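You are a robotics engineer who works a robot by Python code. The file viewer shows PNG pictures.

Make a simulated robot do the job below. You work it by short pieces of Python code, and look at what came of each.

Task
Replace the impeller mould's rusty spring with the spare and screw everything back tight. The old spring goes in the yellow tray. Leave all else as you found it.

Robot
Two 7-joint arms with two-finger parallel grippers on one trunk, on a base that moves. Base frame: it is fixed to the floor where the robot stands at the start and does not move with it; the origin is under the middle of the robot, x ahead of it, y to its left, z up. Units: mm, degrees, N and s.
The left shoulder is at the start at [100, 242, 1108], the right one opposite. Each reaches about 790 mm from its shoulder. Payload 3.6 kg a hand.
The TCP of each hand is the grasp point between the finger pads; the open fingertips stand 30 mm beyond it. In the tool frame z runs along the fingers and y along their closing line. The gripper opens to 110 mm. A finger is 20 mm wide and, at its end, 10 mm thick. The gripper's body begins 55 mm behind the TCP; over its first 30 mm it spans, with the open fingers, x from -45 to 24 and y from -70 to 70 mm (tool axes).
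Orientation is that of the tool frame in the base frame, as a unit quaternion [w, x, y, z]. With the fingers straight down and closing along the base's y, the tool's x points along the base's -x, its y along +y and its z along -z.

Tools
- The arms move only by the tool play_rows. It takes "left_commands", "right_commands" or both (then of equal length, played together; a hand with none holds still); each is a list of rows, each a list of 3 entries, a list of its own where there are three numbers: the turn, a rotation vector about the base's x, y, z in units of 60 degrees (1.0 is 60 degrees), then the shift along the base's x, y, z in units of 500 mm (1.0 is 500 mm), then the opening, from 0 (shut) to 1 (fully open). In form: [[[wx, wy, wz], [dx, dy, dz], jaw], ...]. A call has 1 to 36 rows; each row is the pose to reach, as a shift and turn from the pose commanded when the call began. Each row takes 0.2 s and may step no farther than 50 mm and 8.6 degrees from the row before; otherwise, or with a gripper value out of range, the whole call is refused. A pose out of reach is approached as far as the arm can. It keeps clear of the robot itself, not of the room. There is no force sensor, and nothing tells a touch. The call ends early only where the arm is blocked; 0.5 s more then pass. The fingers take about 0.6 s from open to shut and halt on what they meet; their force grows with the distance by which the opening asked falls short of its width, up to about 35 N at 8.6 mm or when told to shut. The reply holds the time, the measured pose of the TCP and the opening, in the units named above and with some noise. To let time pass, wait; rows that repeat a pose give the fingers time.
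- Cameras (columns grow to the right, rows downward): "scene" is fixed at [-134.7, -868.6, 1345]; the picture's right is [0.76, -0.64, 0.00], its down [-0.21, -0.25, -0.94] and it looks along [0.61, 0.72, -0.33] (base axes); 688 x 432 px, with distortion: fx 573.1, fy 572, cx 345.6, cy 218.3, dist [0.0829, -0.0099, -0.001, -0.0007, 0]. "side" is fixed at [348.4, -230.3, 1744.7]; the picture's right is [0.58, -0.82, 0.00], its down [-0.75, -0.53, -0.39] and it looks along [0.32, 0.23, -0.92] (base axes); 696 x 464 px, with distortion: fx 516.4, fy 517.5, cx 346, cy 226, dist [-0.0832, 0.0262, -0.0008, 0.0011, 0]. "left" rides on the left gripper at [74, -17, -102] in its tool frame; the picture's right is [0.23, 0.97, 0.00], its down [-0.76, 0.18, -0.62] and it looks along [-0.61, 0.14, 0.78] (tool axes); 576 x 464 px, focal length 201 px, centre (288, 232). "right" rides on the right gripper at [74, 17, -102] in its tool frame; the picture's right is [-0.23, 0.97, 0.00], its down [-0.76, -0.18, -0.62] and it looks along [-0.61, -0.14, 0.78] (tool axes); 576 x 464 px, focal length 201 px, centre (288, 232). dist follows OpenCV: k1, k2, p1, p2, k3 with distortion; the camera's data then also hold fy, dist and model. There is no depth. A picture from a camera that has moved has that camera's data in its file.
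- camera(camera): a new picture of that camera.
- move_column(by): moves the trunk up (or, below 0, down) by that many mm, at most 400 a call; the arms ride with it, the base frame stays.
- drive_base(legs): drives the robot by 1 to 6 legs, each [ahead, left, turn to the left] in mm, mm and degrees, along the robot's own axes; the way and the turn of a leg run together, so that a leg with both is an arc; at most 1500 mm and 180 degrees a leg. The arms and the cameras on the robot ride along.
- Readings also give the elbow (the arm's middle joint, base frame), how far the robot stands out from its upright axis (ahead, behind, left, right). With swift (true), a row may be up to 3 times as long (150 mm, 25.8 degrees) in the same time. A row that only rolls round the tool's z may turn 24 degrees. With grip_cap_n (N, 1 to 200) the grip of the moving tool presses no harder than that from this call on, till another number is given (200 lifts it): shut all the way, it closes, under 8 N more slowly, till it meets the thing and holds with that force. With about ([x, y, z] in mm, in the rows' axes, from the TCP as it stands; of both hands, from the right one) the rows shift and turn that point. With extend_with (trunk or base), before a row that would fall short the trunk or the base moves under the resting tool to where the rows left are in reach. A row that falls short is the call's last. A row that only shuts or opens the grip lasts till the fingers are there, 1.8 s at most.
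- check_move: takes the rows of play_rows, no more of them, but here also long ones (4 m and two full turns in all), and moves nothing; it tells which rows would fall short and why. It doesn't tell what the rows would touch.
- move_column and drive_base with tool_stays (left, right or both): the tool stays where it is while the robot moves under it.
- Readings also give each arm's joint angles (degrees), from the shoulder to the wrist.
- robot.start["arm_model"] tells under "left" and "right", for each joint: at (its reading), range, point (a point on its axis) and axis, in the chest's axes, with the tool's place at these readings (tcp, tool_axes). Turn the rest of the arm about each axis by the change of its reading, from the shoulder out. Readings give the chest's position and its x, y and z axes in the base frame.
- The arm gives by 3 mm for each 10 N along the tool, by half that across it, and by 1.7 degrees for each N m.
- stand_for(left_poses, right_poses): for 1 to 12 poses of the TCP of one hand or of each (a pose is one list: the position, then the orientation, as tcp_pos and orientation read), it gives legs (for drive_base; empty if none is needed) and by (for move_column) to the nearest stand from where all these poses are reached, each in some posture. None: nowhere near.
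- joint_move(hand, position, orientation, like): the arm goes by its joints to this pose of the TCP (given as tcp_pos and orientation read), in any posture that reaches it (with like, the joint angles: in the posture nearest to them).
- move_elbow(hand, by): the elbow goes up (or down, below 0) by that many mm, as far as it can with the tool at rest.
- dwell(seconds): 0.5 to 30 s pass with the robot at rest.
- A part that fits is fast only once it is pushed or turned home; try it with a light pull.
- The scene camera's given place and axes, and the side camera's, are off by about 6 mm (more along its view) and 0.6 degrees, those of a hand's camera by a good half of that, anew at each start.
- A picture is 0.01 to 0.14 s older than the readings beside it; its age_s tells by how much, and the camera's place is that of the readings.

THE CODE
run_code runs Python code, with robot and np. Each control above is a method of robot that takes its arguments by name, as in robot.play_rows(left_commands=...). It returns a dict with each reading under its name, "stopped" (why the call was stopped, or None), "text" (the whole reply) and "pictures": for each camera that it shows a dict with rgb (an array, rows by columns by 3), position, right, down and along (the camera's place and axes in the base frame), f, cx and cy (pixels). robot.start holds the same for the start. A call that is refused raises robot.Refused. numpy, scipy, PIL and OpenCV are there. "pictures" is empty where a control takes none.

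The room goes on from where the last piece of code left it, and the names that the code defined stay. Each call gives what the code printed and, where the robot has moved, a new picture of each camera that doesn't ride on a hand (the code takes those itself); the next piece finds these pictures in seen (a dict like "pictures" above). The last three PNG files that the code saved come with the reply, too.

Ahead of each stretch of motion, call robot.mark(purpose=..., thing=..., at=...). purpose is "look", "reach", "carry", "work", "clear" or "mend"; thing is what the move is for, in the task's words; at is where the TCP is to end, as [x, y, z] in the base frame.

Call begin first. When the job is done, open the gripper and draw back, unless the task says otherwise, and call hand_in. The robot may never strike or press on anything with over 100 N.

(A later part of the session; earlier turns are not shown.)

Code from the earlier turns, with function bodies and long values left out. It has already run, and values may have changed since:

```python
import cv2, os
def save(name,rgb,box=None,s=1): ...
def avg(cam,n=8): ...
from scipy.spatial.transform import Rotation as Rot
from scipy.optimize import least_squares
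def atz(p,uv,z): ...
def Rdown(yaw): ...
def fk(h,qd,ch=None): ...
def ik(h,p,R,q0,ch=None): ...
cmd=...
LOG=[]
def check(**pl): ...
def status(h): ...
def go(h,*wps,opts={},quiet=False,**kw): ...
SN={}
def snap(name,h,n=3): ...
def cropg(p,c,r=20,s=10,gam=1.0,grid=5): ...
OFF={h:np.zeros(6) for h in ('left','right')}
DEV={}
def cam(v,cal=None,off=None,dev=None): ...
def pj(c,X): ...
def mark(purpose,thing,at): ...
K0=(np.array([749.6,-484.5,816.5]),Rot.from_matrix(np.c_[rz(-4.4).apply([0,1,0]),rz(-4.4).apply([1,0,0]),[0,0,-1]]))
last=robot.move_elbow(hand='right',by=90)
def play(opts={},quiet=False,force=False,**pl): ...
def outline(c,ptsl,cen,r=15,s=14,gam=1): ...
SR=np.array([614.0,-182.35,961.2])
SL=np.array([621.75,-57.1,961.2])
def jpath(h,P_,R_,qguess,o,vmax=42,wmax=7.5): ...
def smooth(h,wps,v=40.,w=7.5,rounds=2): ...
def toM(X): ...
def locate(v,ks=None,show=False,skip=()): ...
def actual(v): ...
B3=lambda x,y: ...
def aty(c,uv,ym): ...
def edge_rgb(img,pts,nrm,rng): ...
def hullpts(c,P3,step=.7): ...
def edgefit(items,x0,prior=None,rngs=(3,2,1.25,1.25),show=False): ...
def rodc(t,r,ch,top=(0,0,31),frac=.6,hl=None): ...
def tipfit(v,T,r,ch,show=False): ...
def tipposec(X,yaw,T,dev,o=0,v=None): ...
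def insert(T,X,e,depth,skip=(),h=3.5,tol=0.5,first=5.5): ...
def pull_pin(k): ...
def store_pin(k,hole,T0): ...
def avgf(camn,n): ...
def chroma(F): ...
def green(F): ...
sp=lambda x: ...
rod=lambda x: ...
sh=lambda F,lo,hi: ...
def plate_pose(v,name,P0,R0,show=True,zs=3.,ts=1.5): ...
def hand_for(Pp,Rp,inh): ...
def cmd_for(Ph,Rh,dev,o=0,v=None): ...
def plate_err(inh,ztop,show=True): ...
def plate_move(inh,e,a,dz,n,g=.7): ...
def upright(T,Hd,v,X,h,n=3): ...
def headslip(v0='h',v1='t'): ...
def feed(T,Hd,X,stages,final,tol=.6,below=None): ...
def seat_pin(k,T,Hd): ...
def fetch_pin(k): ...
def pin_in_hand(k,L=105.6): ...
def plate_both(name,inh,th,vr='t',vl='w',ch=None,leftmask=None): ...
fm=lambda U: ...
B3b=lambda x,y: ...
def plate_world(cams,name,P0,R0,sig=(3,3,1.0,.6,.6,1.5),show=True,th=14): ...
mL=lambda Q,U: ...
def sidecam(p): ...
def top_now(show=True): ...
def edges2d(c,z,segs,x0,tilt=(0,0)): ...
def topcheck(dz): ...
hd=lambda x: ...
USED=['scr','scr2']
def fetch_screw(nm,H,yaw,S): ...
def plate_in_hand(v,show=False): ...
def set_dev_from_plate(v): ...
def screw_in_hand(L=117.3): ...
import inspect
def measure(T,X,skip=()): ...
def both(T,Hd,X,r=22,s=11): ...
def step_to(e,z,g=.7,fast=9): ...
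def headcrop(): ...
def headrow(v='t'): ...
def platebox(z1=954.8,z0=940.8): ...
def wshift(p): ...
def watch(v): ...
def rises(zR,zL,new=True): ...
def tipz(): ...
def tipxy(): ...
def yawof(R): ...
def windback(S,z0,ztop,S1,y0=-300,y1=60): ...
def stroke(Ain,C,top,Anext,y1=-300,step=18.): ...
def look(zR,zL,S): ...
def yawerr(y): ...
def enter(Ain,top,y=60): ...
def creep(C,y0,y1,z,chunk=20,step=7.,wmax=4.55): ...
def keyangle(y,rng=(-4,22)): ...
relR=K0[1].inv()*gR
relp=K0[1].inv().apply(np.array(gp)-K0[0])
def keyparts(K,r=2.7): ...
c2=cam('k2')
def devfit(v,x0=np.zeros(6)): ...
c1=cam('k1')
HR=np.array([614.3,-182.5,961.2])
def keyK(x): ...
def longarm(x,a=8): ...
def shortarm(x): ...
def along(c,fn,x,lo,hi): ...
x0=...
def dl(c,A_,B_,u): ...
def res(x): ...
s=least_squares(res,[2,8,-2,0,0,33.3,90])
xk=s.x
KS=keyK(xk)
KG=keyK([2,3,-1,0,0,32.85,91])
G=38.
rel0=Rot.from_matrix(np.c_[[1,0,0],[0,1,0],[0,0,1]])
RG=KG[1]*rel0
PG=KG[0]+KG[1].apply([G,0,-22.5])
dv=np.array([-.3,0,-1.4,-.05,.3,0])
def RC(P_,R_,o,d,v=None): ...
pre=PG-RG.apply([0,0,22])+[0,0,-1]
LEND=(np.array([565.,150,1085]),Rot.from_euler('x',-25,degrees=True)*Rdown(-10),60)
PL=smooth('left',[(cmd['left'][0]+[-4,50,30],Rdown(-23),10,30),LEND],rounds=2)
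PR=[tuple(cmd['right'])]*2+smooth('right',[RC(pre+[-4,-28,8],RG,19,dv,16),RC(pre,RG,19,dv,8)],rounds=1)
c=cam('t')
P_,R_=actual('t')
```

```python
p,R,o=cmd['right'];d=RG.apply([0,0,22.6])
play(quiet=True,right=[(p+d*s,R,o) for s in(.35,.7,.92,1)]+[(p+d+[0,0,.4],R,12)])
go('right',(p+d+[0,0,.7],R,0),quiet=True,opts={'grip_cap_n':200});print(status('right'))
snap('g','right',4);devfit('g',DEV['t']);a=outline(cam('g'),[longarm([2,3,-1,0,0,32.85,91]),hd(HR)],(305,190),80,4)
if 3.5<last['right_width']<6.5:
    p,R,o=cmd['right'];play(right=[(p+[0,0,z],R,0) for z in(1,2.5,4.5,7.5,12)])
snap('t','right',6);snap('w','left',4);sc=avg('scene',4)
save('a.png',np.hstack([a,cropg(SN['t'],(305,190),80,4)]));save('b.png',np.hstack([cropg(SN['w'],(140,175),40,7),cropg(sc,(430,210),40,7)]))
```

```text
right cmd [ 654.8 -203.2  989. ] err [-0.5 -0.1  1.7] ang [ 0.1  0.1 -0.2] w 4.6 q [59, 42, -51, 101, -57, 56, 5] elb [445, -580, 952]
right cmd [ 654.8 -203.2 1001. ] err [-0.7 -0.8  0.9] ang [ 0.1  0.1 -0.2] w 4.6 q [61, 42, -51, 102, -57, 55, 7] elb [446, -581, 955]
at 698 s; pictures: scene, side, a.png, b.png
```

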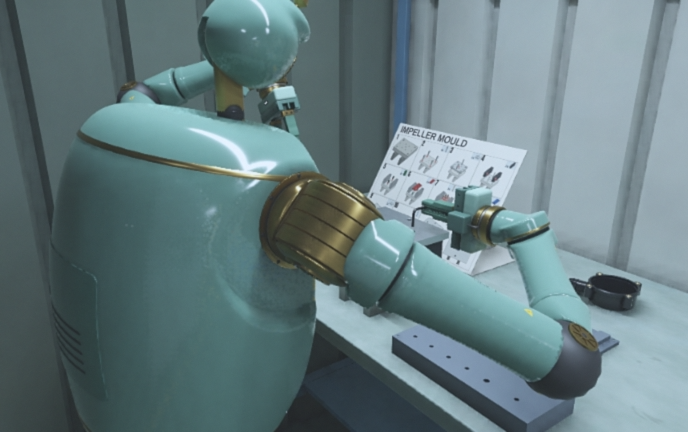

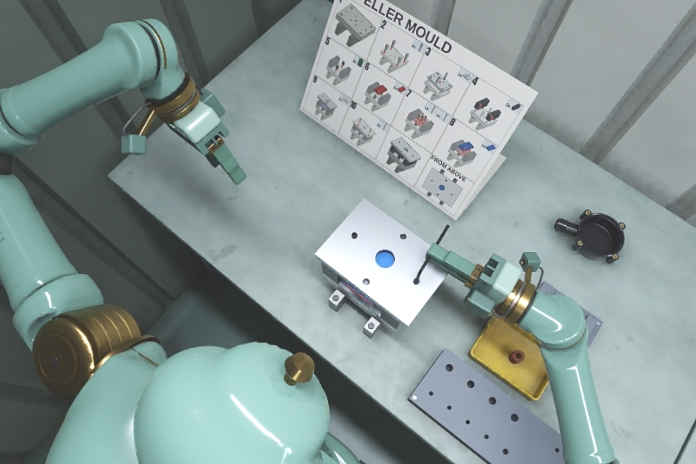

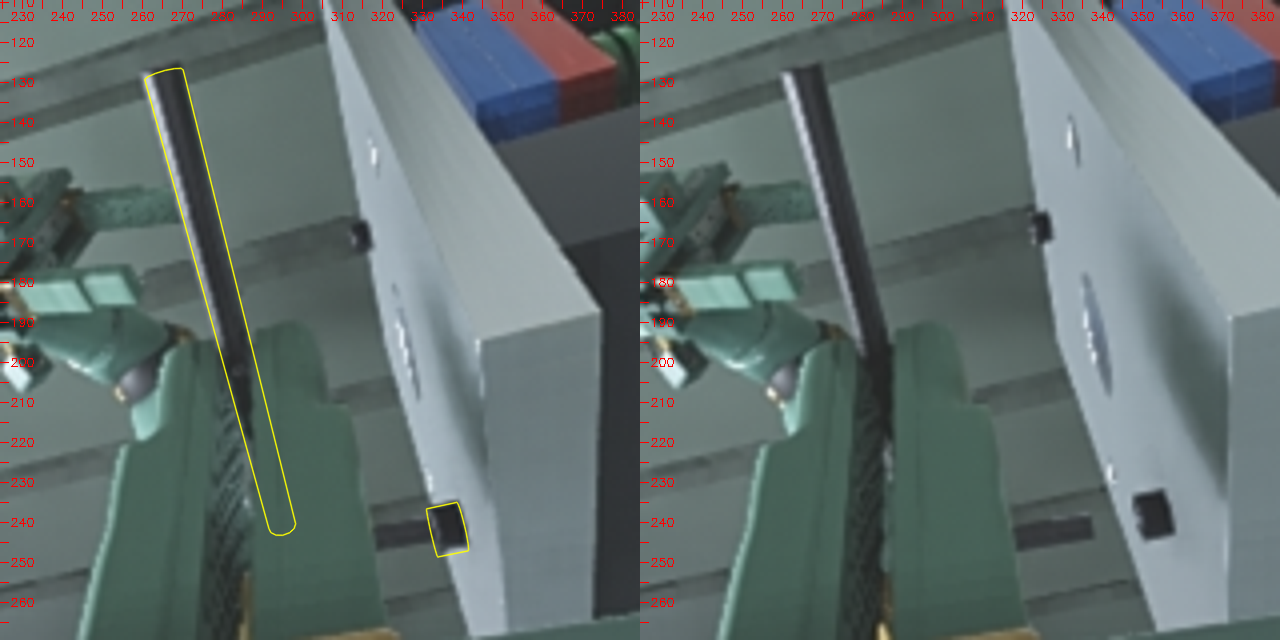

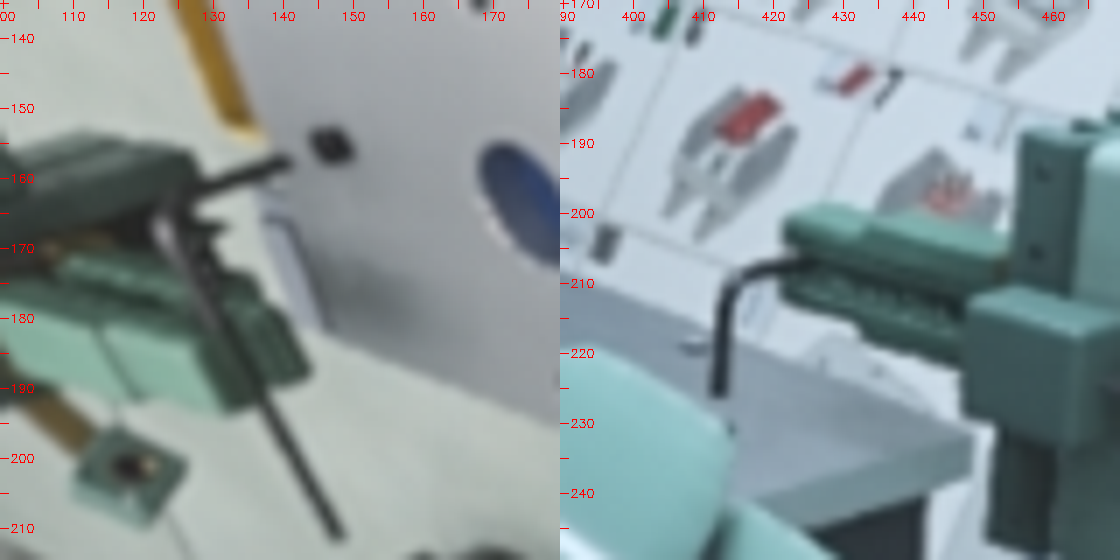

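```python
print(devfit('t',DEV['g']));print(locate('w',skip=USED,show=True));P_,R_=actual('t');c1,c2=cam('t'),cam('w');cs=sidecam(avg('side',6))
def kin(x): return (np.array([-x[0],0,x[1]]),Rot.from_euler('yx',[x[2],x[3]],degrees=True))
def kw(x): K=kin(x);return (P_+R_.apply(K[0]),R_*K[1])
def res(x):
    K=kw(x);B=K[0];E=B+K[1].apply([90.9,0,0]);Tp=B+K[1].apply([0,32.85,0])
    r=list(pj(c1,E)[0]-[264.8,127.])+[dl(c1,B,E,(280,188))]+list(pj(c1,Tp)[0]-[336.5,241])+[dl(c1,B,Tp,(319,243.7))]
    r+=list((pj(c2,E)[0]-[147.8,211.3])*.7)+list((pj(c2,Tp)[0]-[140.8,157.5])*.7)
    return np.r_[np.array(r)/.4,x[3]/2]
s=least_squares(res,[38,22.5,0,0]);xh=s.x;print(xh,s.fun.round(1));KIN=kin(xh)
save('a.png',np.hstack([outline(c1,keyparts(kw(xh)),(300,190),70,4),outline(c2,keyparts(kw(xh)),(135,180),40,7),outline(cs,keyparts(kw(xh)),(432,255),40,7)]))
for i,(c_,r) in enumerate(LOG[:8]): print(i,np.round(r['right_tcp_pos']),np.round(r['right_joint angles']),np.round(r['right_elbow']))
print('housing',atz(cs,(600,233),830),atz(cs,(560,224),820),'poster',atz(cs,(457,220),801))
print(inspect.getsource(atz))
```

```text
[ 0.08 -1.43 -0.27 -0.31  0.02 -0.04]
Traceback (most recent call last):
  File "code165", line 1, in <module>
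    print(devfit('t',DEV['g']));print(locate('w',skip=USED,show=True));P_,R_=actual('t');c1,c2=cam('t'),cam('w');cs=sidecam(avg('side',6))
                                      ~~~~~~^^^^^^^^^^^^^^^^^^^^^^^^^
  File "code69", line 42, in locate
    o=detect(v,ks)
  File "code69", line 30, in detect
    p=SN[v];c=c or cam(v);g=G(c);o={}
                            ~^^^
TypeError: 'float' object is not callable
at 698 s; pictures: none, as the robot has not moved
```

```python
import linecache
import ast
src=''.join(linecache.getlines('code69'));node=[n for n in ast.parse(src).body if isinstance(n,ast.FunctionDef) and n.name=='G'][0];exec(ast.get_source_segment(src,node),globals())
print(locate('w',skip=USED,show=True));P_,R_=actual('t');c1,c2=cam('t'),cam('w');cs=sidecam(avg('side',6))
def kin(x): return (np.array([-x[0],0,x[1]]),Rot.from_euler('yx',[x[2],x[3]],degrees=True))
def kw(x): K=kin(x);return (P_+R_.apply(K[0]),R_*K[1])
def res(x):
    K=kw(x);B=K[0];E=B+K[1].apply([90.9,0,0]);Tp=B+K[1].apply([0,32.85,0])
    r=list(pj(c1,E)[0]-[264.8,127.])+[dl(c1,B,E,(280,188))]+list(pj(c1,Tp)[0]-[336.5,241])+[dl(c1,B,Tp,(319,243.7))]
    r+=list((pj(c2,E)[0]-[147.8,211.3])*.7)+list((pj(c2,Tp)[0]-[140.8,157.5])*.7)
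    return np.r_[np.array(r)/.4,x[3]/2]
s=least_squares(res,[38,22.5,0,0]);xh=s.x;print(xh,s.fun.round(1));KIN=kin(xh)
save('a.png',np.hstack([outline(c1,keyparts(kw(xh)),(300,190),70,4),outline(c2,keyparts(kw(xh)),(135,180),40,7),outline(cs,keyparts(kw(xh)),(432,255),40,7)]))
for i,(c_,r) in enumerate(LOG[:8]): print(i,np.round(r['right_tcp_pos']),np.round(r['right_joint angles']),np.round(r['right_elbow']))
print('housing',atz(cs,(600,233),830),atz(cs,(560,224),820),'poster',atz(cs,(457,220),801))
```

```text
w {'big1': 0.05, 'big2': 0.05, 'big3': 0.03, 'big4': 0.12, 's1': 0.02, 's2': 0.07, 's3': 0.08, 's4': 0.07, 'm': 0.07} dev [ 0.22  0.54  0.15 -0.01 -0.    0.09]
[ 0.22  0.54  0.15 -0.01 -0.    0.09]
[37.76 24.06 -0.67  0.64] [-0.7  0.3  2.1  2.3 -0.8  0.3 -0.1 -0.2  0.1  0.2  0.3]
0 [ 750. -401.  930.] [ 101.   35.  -85.   79. -144.  126.  -88.] [ 522. -546. 1098.]
1 [ 755. -418.  840.] [  92.   35.  -86.   74. -142.  112.  -83.] [ 518. -548. 1054.]
2 [ 755. -418.  840.] [  92.   35.  -86.   74. -142.  112.  -83.] [ 517. -544. 1057.]
3 [ 744. -409.  938.] [ 104.   37.  -89.   80. -139.  124.  -86.] [ 516. -554. 1117.]
4 [ 680. -311. 1033.] [  68.   37.  -29.   90. -103.  113.  -19.] [ 476. -568.  979.]
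5 [ 650. -263. 1041.] [ 61.  59. -52. 118. -44.  30.  13.] [ 393. -648. 1003.]
6 [ 650. -262. 1041.] [ 61.  59. -52. 118. -44.  31.  13.] [ 393. -648. 1003.]
7 [ 650. -262. 1041.] [ 61.  59. -52. 118. -44.  31.  13.] [ 393. -648. 1003.]
housing [ 947.78 -421.36  830.  ] [ 924.89 -348.24  820.  ] poster [ 822.48 -174.01  801.  ]
at 698 s; pictures: a.png
```

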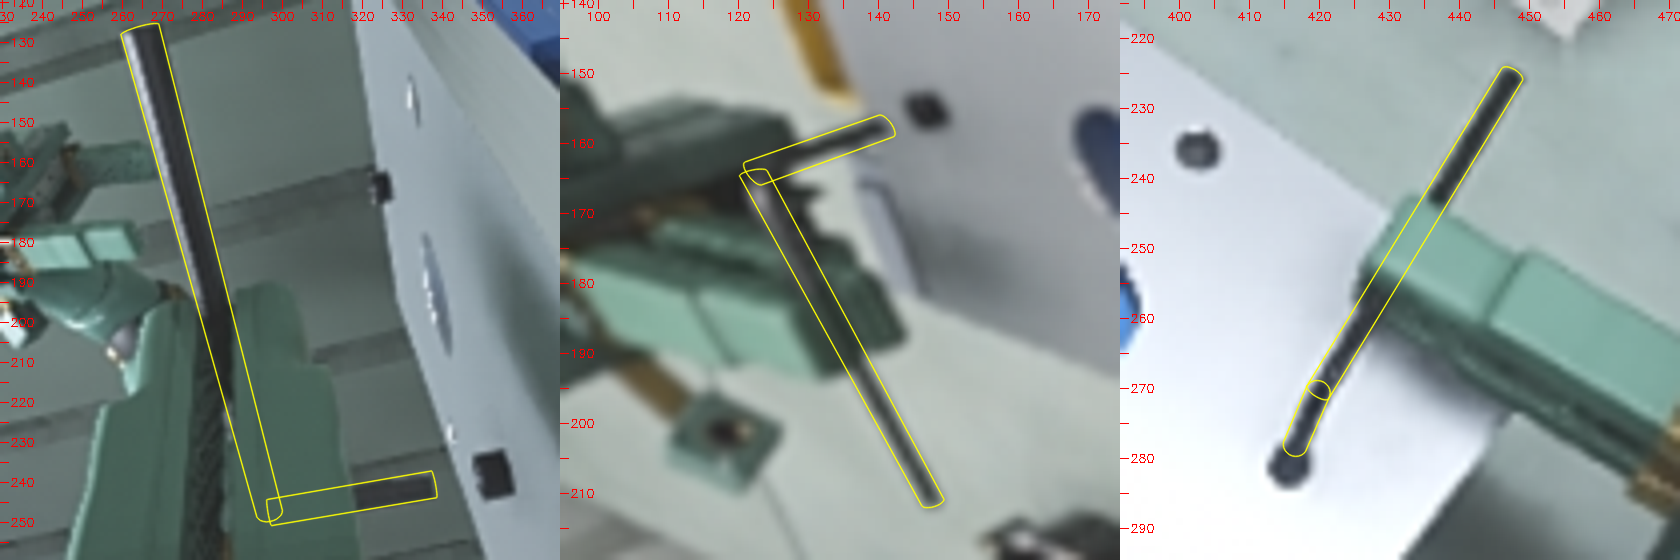

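```python
RP_=K0[1]*KIN[1].inv();PP=K0[0]-RP_.apply(KIN[0]);print(PP,RP_.as_matrix().round(3))
dk=np.array([-.5,-1.3,.6,.15,0,-.25])
hov=RC(PP+[0,0,45],RP_,0,dk)
path,q1,e=jpath('right',hov[0],hov[1],[98,35,-86,77,-142,118,-85],0);print(q1,e,len(path))
q0=np.array(last['right_joint angles']);n=len(path)
path2=[]
for i,(p,R,o) in enumerate(path):
    s=(i+1)/n;b=np.sin(np.pi*s**.55);path2.append((p+np.array([8,-45,32])*b,R,o))
for p,R,o in path2:
    pts=dict(tip=[-38,33,24],end=[53,0,24],fing=[0,12,30],body=[0,70,-55],cam=[74,17,-102])
    print(p.round(),{k:(p+R.apply(v)).round().astype(int).tolist() for k,v in pts.items()})
print([fk('right',q0+(q1-q0)*s)[2].round() for s in np.linspace(0,1,6)])
tail=[RC(PP+[0,0,z],RP_,0,dk) for z in(26,14)]
print(check(right=path2+tail))
```

```text
[ 752.21 -447.11  841.  ] [[ 0.08  1.    0.01]
 [ 1.   -0.08  0.01]
 [ 0.01  0.01 -1.  ]]
[  92.46   43.02  -78.95   77.37 -134.59  111.42  -88.76] 0.0007291993932114714 17
[ 662. -232. 1009.] {'tip': [624, -213, 972], 'end': [713, -205, 1010], 'fing': [661, -204, 994], 'body': [669, -293, 944], 'cam': [742, -331, 1005]}
[ 666. -245. 1003.] {'tip': [633, -230, 961], 'end': [716, -216, 1008], 'fing': [666, -217, 986], 'body': [682, -310, 944], 'cam': [748, -341, 1016]}
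[ 670. -254.  995.] {'tip': [641, -243, 948], 'end': [719, -223, 1002], 'fing': [671, -228, 976], 'body': [694, -322, 942], 'cam': [753, -346, 1022]}
[ 674. -262.  985.] {'tip': [649, -255, 935], 'end': [721, -229, 995], 'fing': [676, -237, 965], 'body': [705, -332, 940], 'cam': [757, -348, 1026]}
[ 678. -270.  973.] {'tip': [659, -268, 921], 'end': [723, -234, 985], 'fing': [681, -246, 951], 'body': [716, -342, 937], 'cam': [761, -349, 1029]}
[ 683. -277.  961.] {'tip': [668, -280, 908], 'end': [725, -239, 974], 'fing': [687, -255, 938], 'body': [727, -350, 934], 'cam': [763, -349, 1030]}
[ 688. -286.  949.] {'tip': [678, -293, 894], 'end': [727, -244, 962], 'fing': [693, -265, 924], 'body': [738, -358, 931], 'cam': [765, -348, 1029]}
[ 694. -295.  936.] {'tip': [688, -307, 882], 'end': [729, -251, 949], 'fing': [700, -276, 911], 'body': [748, -365, 929], 'cam': [766, -346, 1028]}
[ 700. -307.  924.] {'tip': [700, -324, 871], 'end': [732, -259, 936], 'fing': [707, -289, 897], 'body': [759, -374, 927], 'cam': [768, -345, 1025]}
[ 706. -318.  913.] {'tip': [711, -339, 862], 'end': [734, -268, 923], 'fing': [714, -302, 886], 'body': [768, -381, 926], 'cam': [769, -344, 1021]}
[ 713. -331.  903.] {'tip': [722, -357, 854], 'end': [737, -279, 910], 'fing': [722, -318, 875], 'body': [777, -389, 925], 'cam': [769, -344, 1017]}
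[ 720. -346.  895.] {'tip': [734, -375, 849], 'end': [741, -292, 898], 'fing': [730, -335, 866], 'body': [786, -397, 925], 'cam': [770, -344, 1012]}
[ 727. -363.  888.] {'tip': [745, -396, 846], 'end': [744, -308, 886], 'fing': [738, -354, 859], 'body': [795, -407, 926], 'cam': [771, -347, 1006]}
[ 734. -382.  883.] {'tip': [756, -417, 846], 'end': [748, -325, 877], 'fing': [745, -375, 854], 'body': [803, -416, 928], 'cam': [772, -351, 1001]}
[ 741. -403.  881.] {'tip': [766, -440, 848], 'end': [751, -347, 869], 'fing': [753, -398, 851], 'body': [810, -428, 932], 'cam': [772, -357, 996]}
[ 747. -424.  882.] {'tip': [775, -463, 853], 'end': [754, -370, 864], 'fing': [760, -423, 852], 'body': [816, -439, 936], 'cam': [773, -365, 991]}
[ 753. -446.  885.] {'tip': [783, -487, 861], 'end': [757, -393, 861], 'fing': [765, -447, 855], 'body': [822, -452, 941], 'cam': [774, -375, 988]}
[array([ 445., -581.,  955.]), array([ 460., -581.,  976.]), array([ 472., -581.,  998.]), array([ 482., -581., 1020.]), array([ 489., -581., 1044.]), array([ 494., -582., 1068.])]
every row is in reach
at 698 s; pictures: scene, side
```

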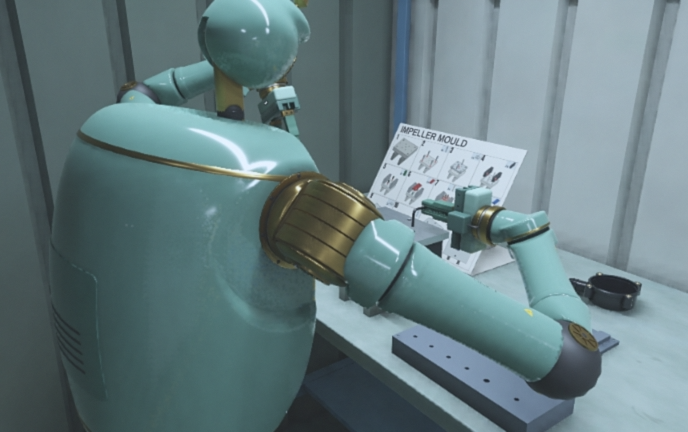

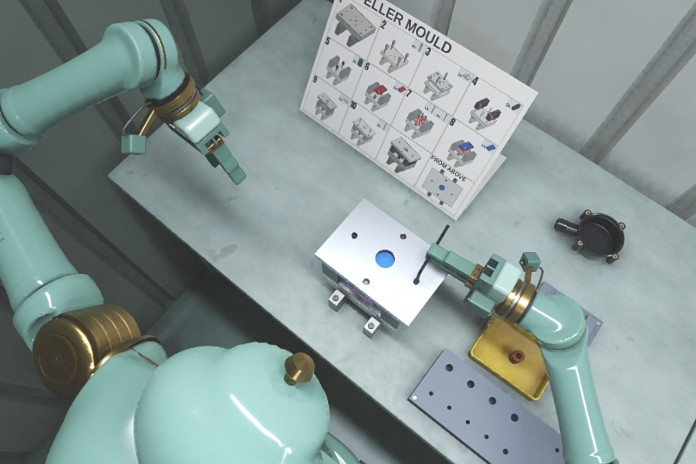

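```python
end=RC(PP+[0,0,14],RP_,0,dk);B0=cmd['right'][0];B3=end[0];B1=B0+[12,-70,55];B2=B3+[-6,10,150]
N=19;Rs=[R for p,R,o in path]+[path[-1][1]]*2
path3=[]
for i in range(N):
    s=(i+1)/N;s=1-(1-s)**1.25
    path3.append(((1-s)**3*B0+3*s*(1-s)**2*B1+3*s*s*(1-s)*B2+s**3*B3,Rs[i],0))
for p,R,o in path3[::2]: print(p.round(),{k:(p+R.apply(v)).round().astype(int).tolist() for k,v in pts.items()})
t=check(right=path3);print(t)
if 'every row is in reach' in t:
    mark('carry','hex key',PP);play(right=path3)
    snap('t','right',6);print(locate('t',skip=USED,show=True));P_,R_=actual('t');c1=cam('t');cs=sidecam(avg('side',6))
    Kn=kw(xh);print(Kn[0]-K0[0],np.degrees((Kn[1]*K0[1].inv()).as_rotvec()))
    save('a.png',outline(c1,keyparts(Kn)+keyparts(K0),(295,185),90,5));save('b.png',SN['t']['rgb'])
```

```text
[ 658. -218. 1010.] {'tip': [621, -199, 973], 'end': [710, -191, 1011], 'fing': [657, -189, 996], 'body': [665, -279, 946], 'cam': [738, -317, 1007]}
[ 668. -252. 1021.] {'tip': [639, -242, 975], 'end': [717, -222, 1028], 'fing': [669, -226, 1002], 'body': [692, -320, 969], 'cam': [752, -344, 1048]}
[ 682. -290. 1021.] {'tip': [662, -288, 969], 'end': [727, -254, 1033], 'fing': [685, -266, 1000], 'body': [720, -362, 985], 'cam': [764, -369, 1077]}
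[ 698. -328. 1012.] {'tip': [687, -335, 958], 'end': [736, -286, 1026], 'fing': [702, -307, 988], 'body': [747, -400, 995], 'cam': [774, -390, 1093]}
[ 713. -363.  996.] {'tip': [713, -380, 943], 'end': [744, -315, 1007], 'fing': [720, -346, 969], 'body': [771, -430, 999], 'cam': [780, -401, 1096]}
[ 727. -393.  972.] {'tip': [736, -418, 924], 'end': [751, -341, 979], 'fing': [735, -380, 944], 'body': [791, -451, 994], 'cam': [783, -405, 1086]}
[ 738. -417.  944.] {'tip': [756, -449, 902], 'end': [755, -361, 942], 'fing': [748, -408, 915], 'body': [805, -460, 982], 'cam': [781, -401, 1062]}
[ 746. -434.  912.] {'tip': [771, -471, 879], 'end': [756, -378, 900], 'fing': [758, -429, 882], 'body': [815, -458, 963], 'cam': [777, -388, 1027]}
[ 751. -443.  880.] {'tip': [781, -483, 856], 'end': [755, -390, 856], 'fing': [763, -444, 850], 'body': [820, -448, 936], 'cam': [772, -371, 983]}
[ 753. -446.  854.] {'tip': [783, -487, 830], 'end': [757, -393, 830], 'fing': [765, -447, 824], 'body': [822, -452, 910], 'cam': [774, -375, 957]}
every row is in reach
right cmd [ 752.6 -446.5  853.9] err [-0.2  0.3  1.2] ang [ 0.1  0.1 -0.3] w 4.6 q [97, 44, -92, 77, -123, 99, -82] elb [494, -585, 1079]
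t {'big4': 0.09, 'm': 0.08} dev [-0.53 -0.4   0.41  0.04 -0.04 -0.23]
[-0.53 -0.4   0.41  0.04 -0.04 -0.23]
[ 0.01  0.85 13.88] [-0.11 -0.04  0.02]
at 702 s; pictures: scene, side, a.png, b.png
```

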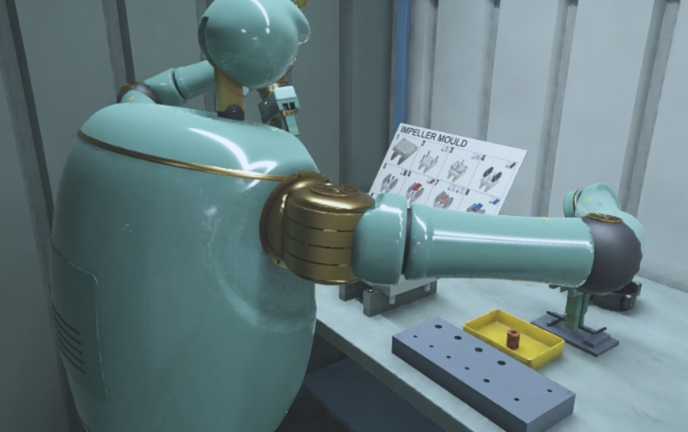

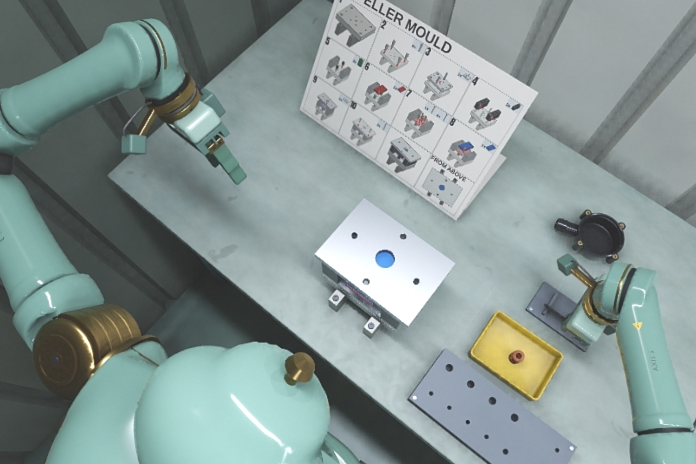

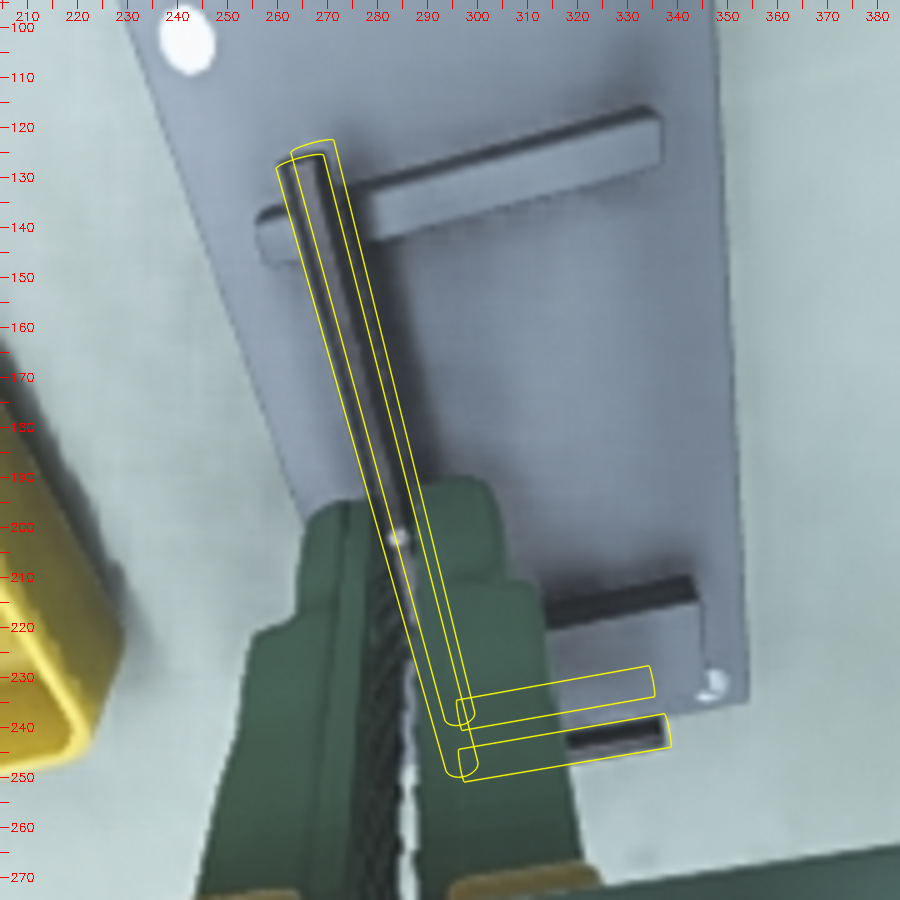

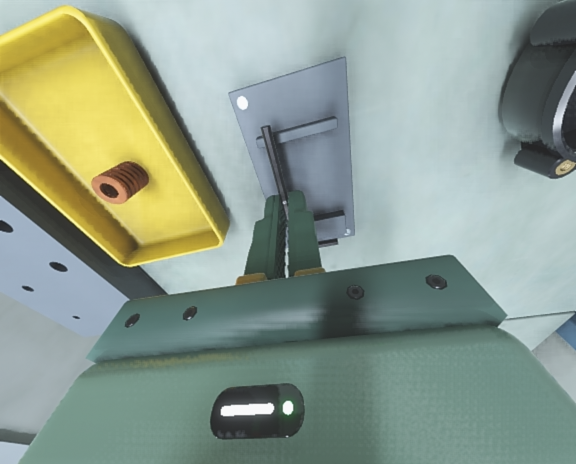

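```python
inK=lambda X:K0[1].inv().apply(X-K0[0]).round(1)
for u in[(344,215),(346,236),(256,140),(258,147),(337,118),(337,127)]: print(u,inK(atz(c1,u,813.7)))
c0=cam('S0')
for u in[(588,314),(597,321),(584,342),(575,335.5),(555,292),(557.5,294),(542,312),(544.5,314)]: print('side',u,inK(atz(c0,u,813.7)))
cr=cam('R1',dev=np.zeros(6));u=pj(cr,K0[0]+[10,35,0])[0]
save('a.png',np.hstack([cropg(c1,(335,228),24,12),outline(cr,keyparts(K0),u,48,6)]))
```

```text
(344, 215) [12.4 42.3  2.8]
(346, 236) [-10.5  42.9   2.8]
(256, 140) [83.2 -9.8  2.8]
(258, 147) [78.8 -9.9  2.8]
(337, 118) [84.2 41.9  2.8]
(337, 127) [79.2 41.5  2.8]
side (588, 314) [13.4 42.9  2.8]
side (597, 321) [-6.7 42.1  2.8]
side (584, 342) [-6.8 -7.8  2.8]
side (575, 335.5) [12.5 -8.   2.8]
side (555, 292) [84.6 39.8  2.8]
side (557.5, 294) [78.9 39.5  2.8]
side (542, 312) [83.9 -9.2  2.8]
side (544.5, 314) [78.2 -9.5  2.8]
at 702 s; pictures: a.png
```

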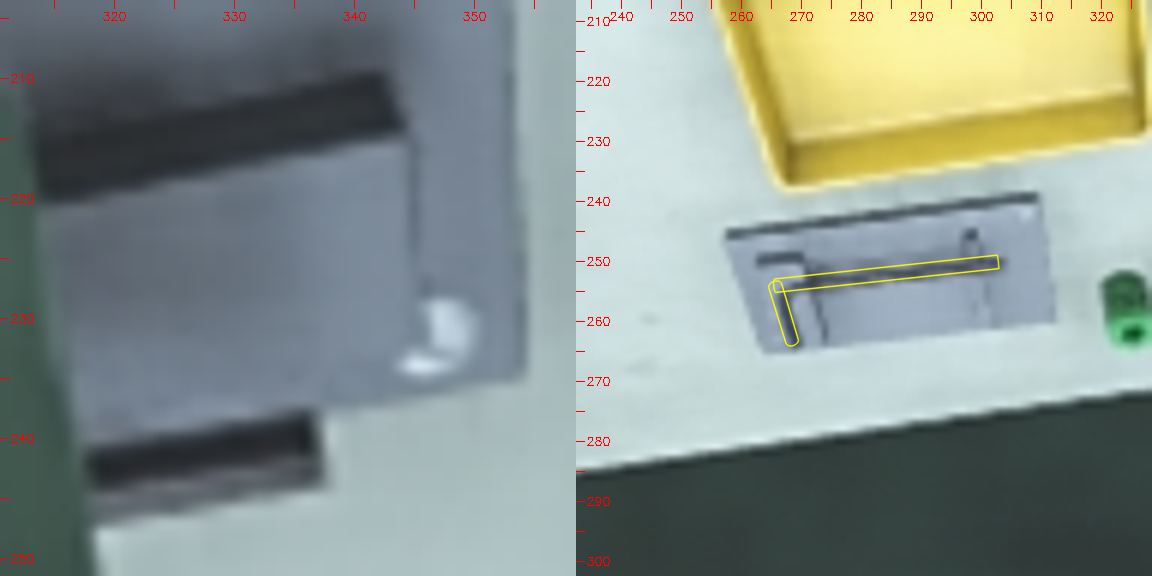

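```python
p,R,o=cmd['right']
play(right=[(p+[0,.7,-z],R,0) for z in(5,9.5,12.3,13.7)])
snap('g','right',3);a=cropg(SN['g'],(295,185),80,4)
p,R,o=cmd['right'];PE=np.array([672.,-425,1040])
mark('clear','hex key',PE)
up=[(p,R,14),(p+[0,0,1],R,22),(p+[0,0,10],R,28),(p+[0,0,30],R,34)]
c0_=list(cmd['right']);cmd['right']=list(up[-1]);rest=smooth('right',[(p+[-10,3,95],R,46,32),(PE,R,60,32)],rounds=2);cmd['right']=c0_
play(right=up+rest)
snap('t','right',6);snap('w','left',4);locate('t',skip=USED,show=True);c1=cam('t');cs=sidecam(avg('side',6))
save('a.png',np.hstack([a,outline(c1,keyparts(K0),pj(c1,K0[0]+[10,40,0])[0],40,8)]));save('b.png',SN['t']['rgb'])
```

```text
right cmd [ 752.6 -445.8  840.2] err [-1.2 -1.3  3.4] ang [ 0.5 -0.2 -0.3] w 4.6 q [95, 43, -91, 76, -123, 97, -82] elb [493, -583, 1076]
right cmd [ 672. -425. 1040.] err [-0.3 -0.5  0.5] ang [ 0.4 -0.  -0.3] w 59.6 q [121, 52, -92, 98, -120, 124, -81] elb [456, -614, 1176]
t {'big1': 0.02, 'big2': 0.11, 'big3': 0.02, 'big4': 0.06, 's1': 0.09, 's2': 0.04, 's3': 0.04, 's4': 0.03, 'm': 0.06} dev [ 0.34 -0.87  0.51  0.14  0.05 -0.25]
at 706 s; pictures: scene, side, a.png, b.png
```

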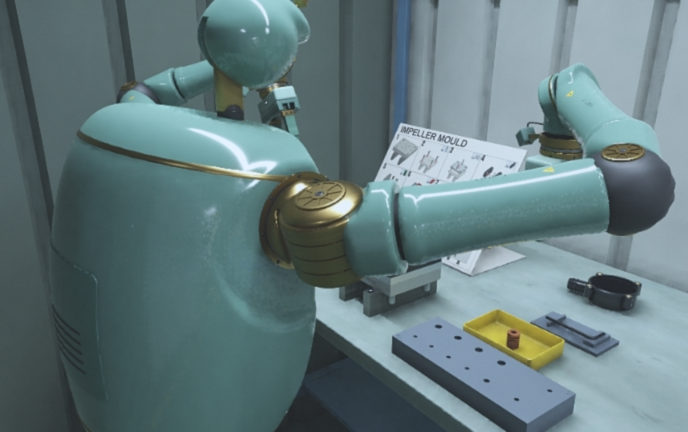

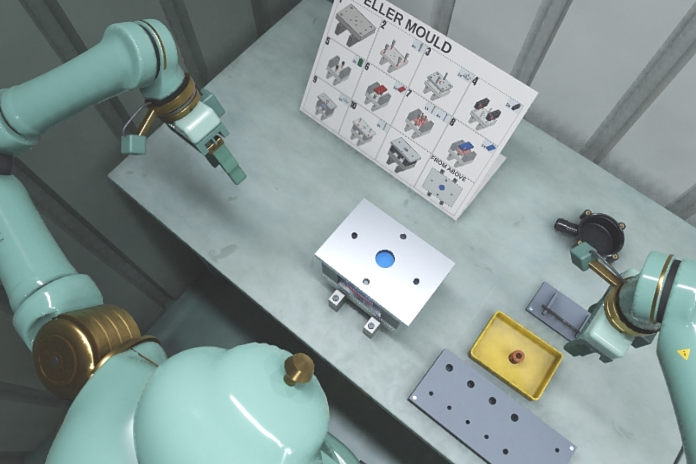

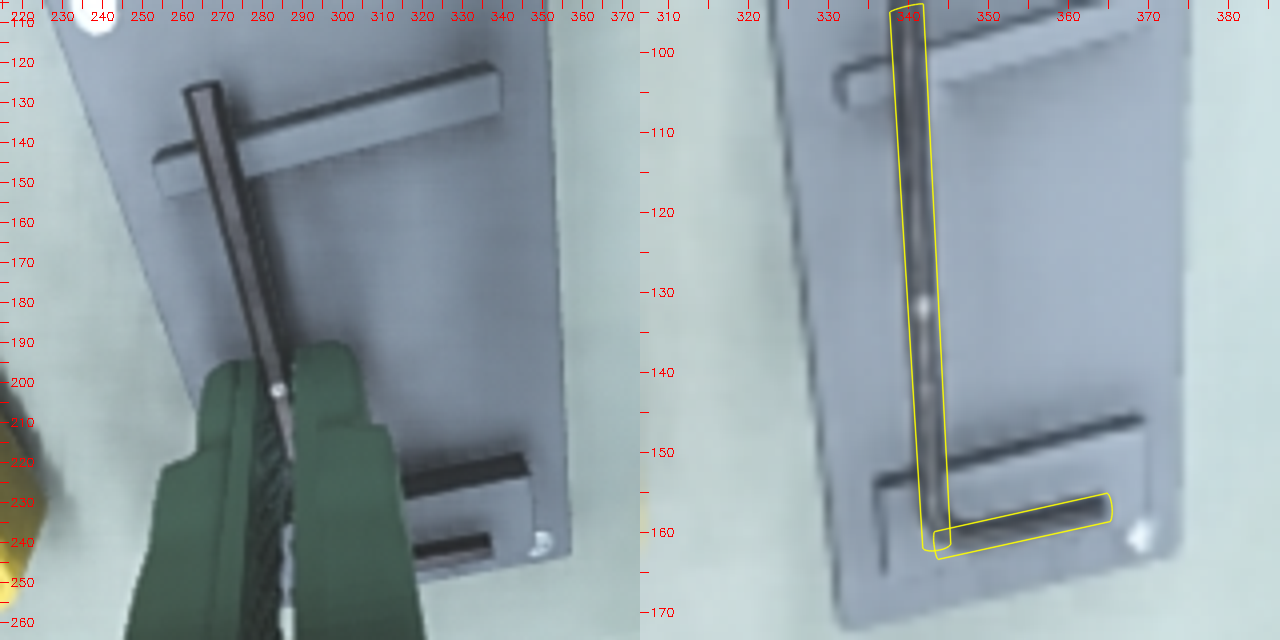

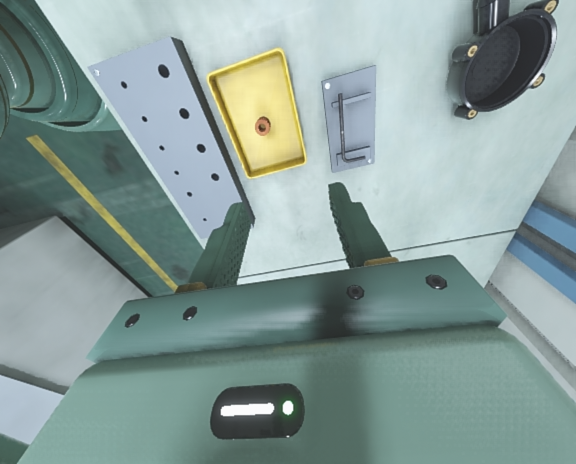

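```python
sd=avg('side',8);s0=SN['S0']['rgb']
def big(im): return cv2.resize(np.ascontiguousarray(im[180:464,290:640]),None,fx=2,fy=2,interpolation=cv2.INTER_CUBIC)
save('a.png',np.hstack([big(s0),big(sd['rgb'])]))
snap('w','left',6);locate('w',skip=USED);c2=cam('w')
save('b.png',outline(c2,[platebox(),hd(SL+[.5,0,0]),hd(SR+[.3,0,0])],(185,150),75,6))
print(status('left'));print(status('right'))
```

```text
left cmd [ 565.  150. 1085.] err [-1.7  0.1  1.4] ang [-0.  -0.1  0.2] w 59.8 q [132, 76, -93, 115, 162, -112, 72] elb [344, 390, 1154]
right cmd [ 672. -425. 1040.] err [-0.3 -0.5  0.5] ang [ 0.4 -0.  -0.3] w 59.6 q [121, 52, -92, 98, -120, 124, -81] elb [456, -614, 1176]
at 706 s; pictures: a.png, b.png
```

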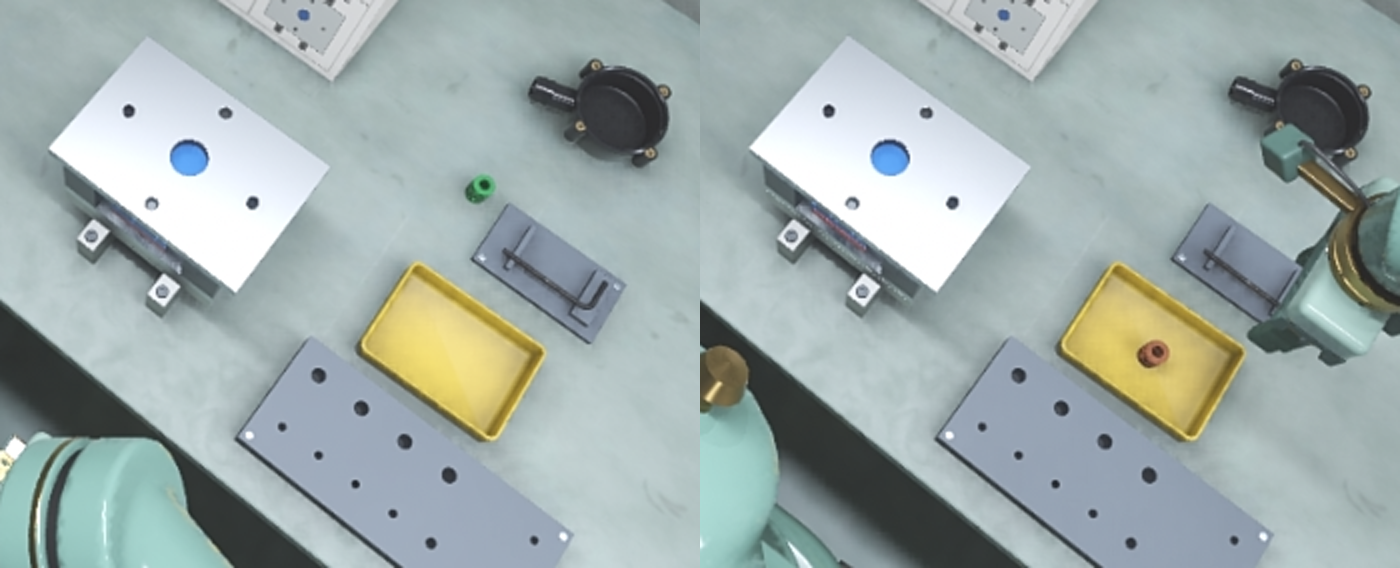

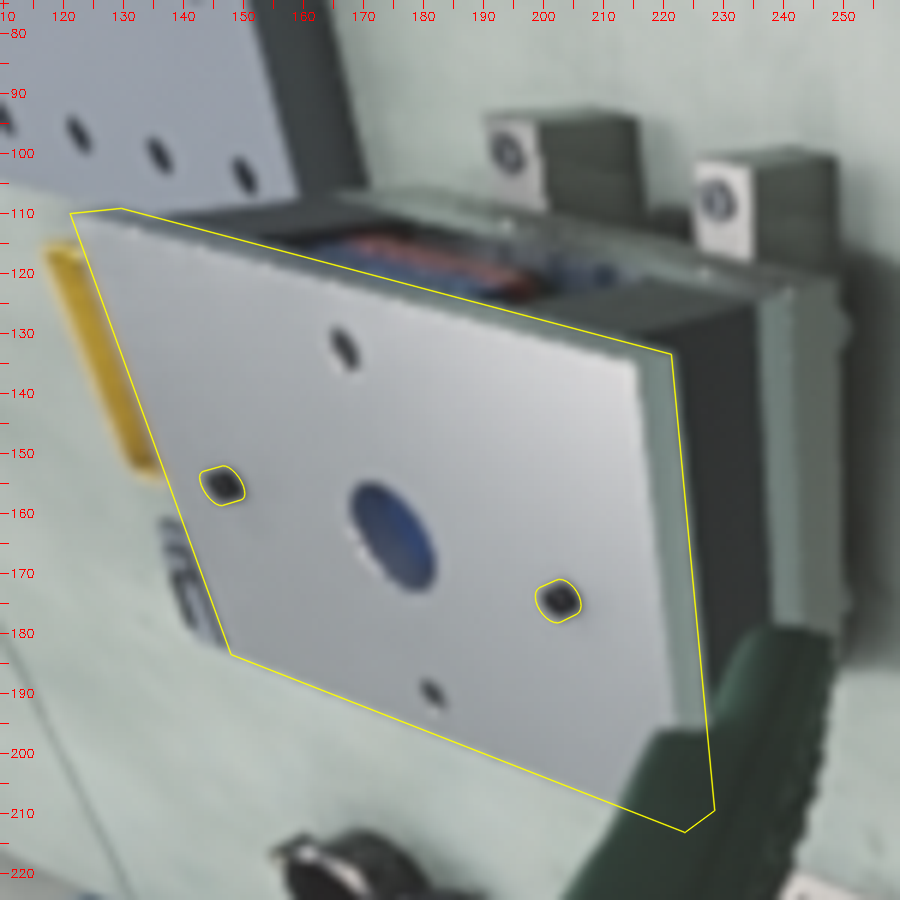

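Request:
hand_in()

```text
Handed in.
```

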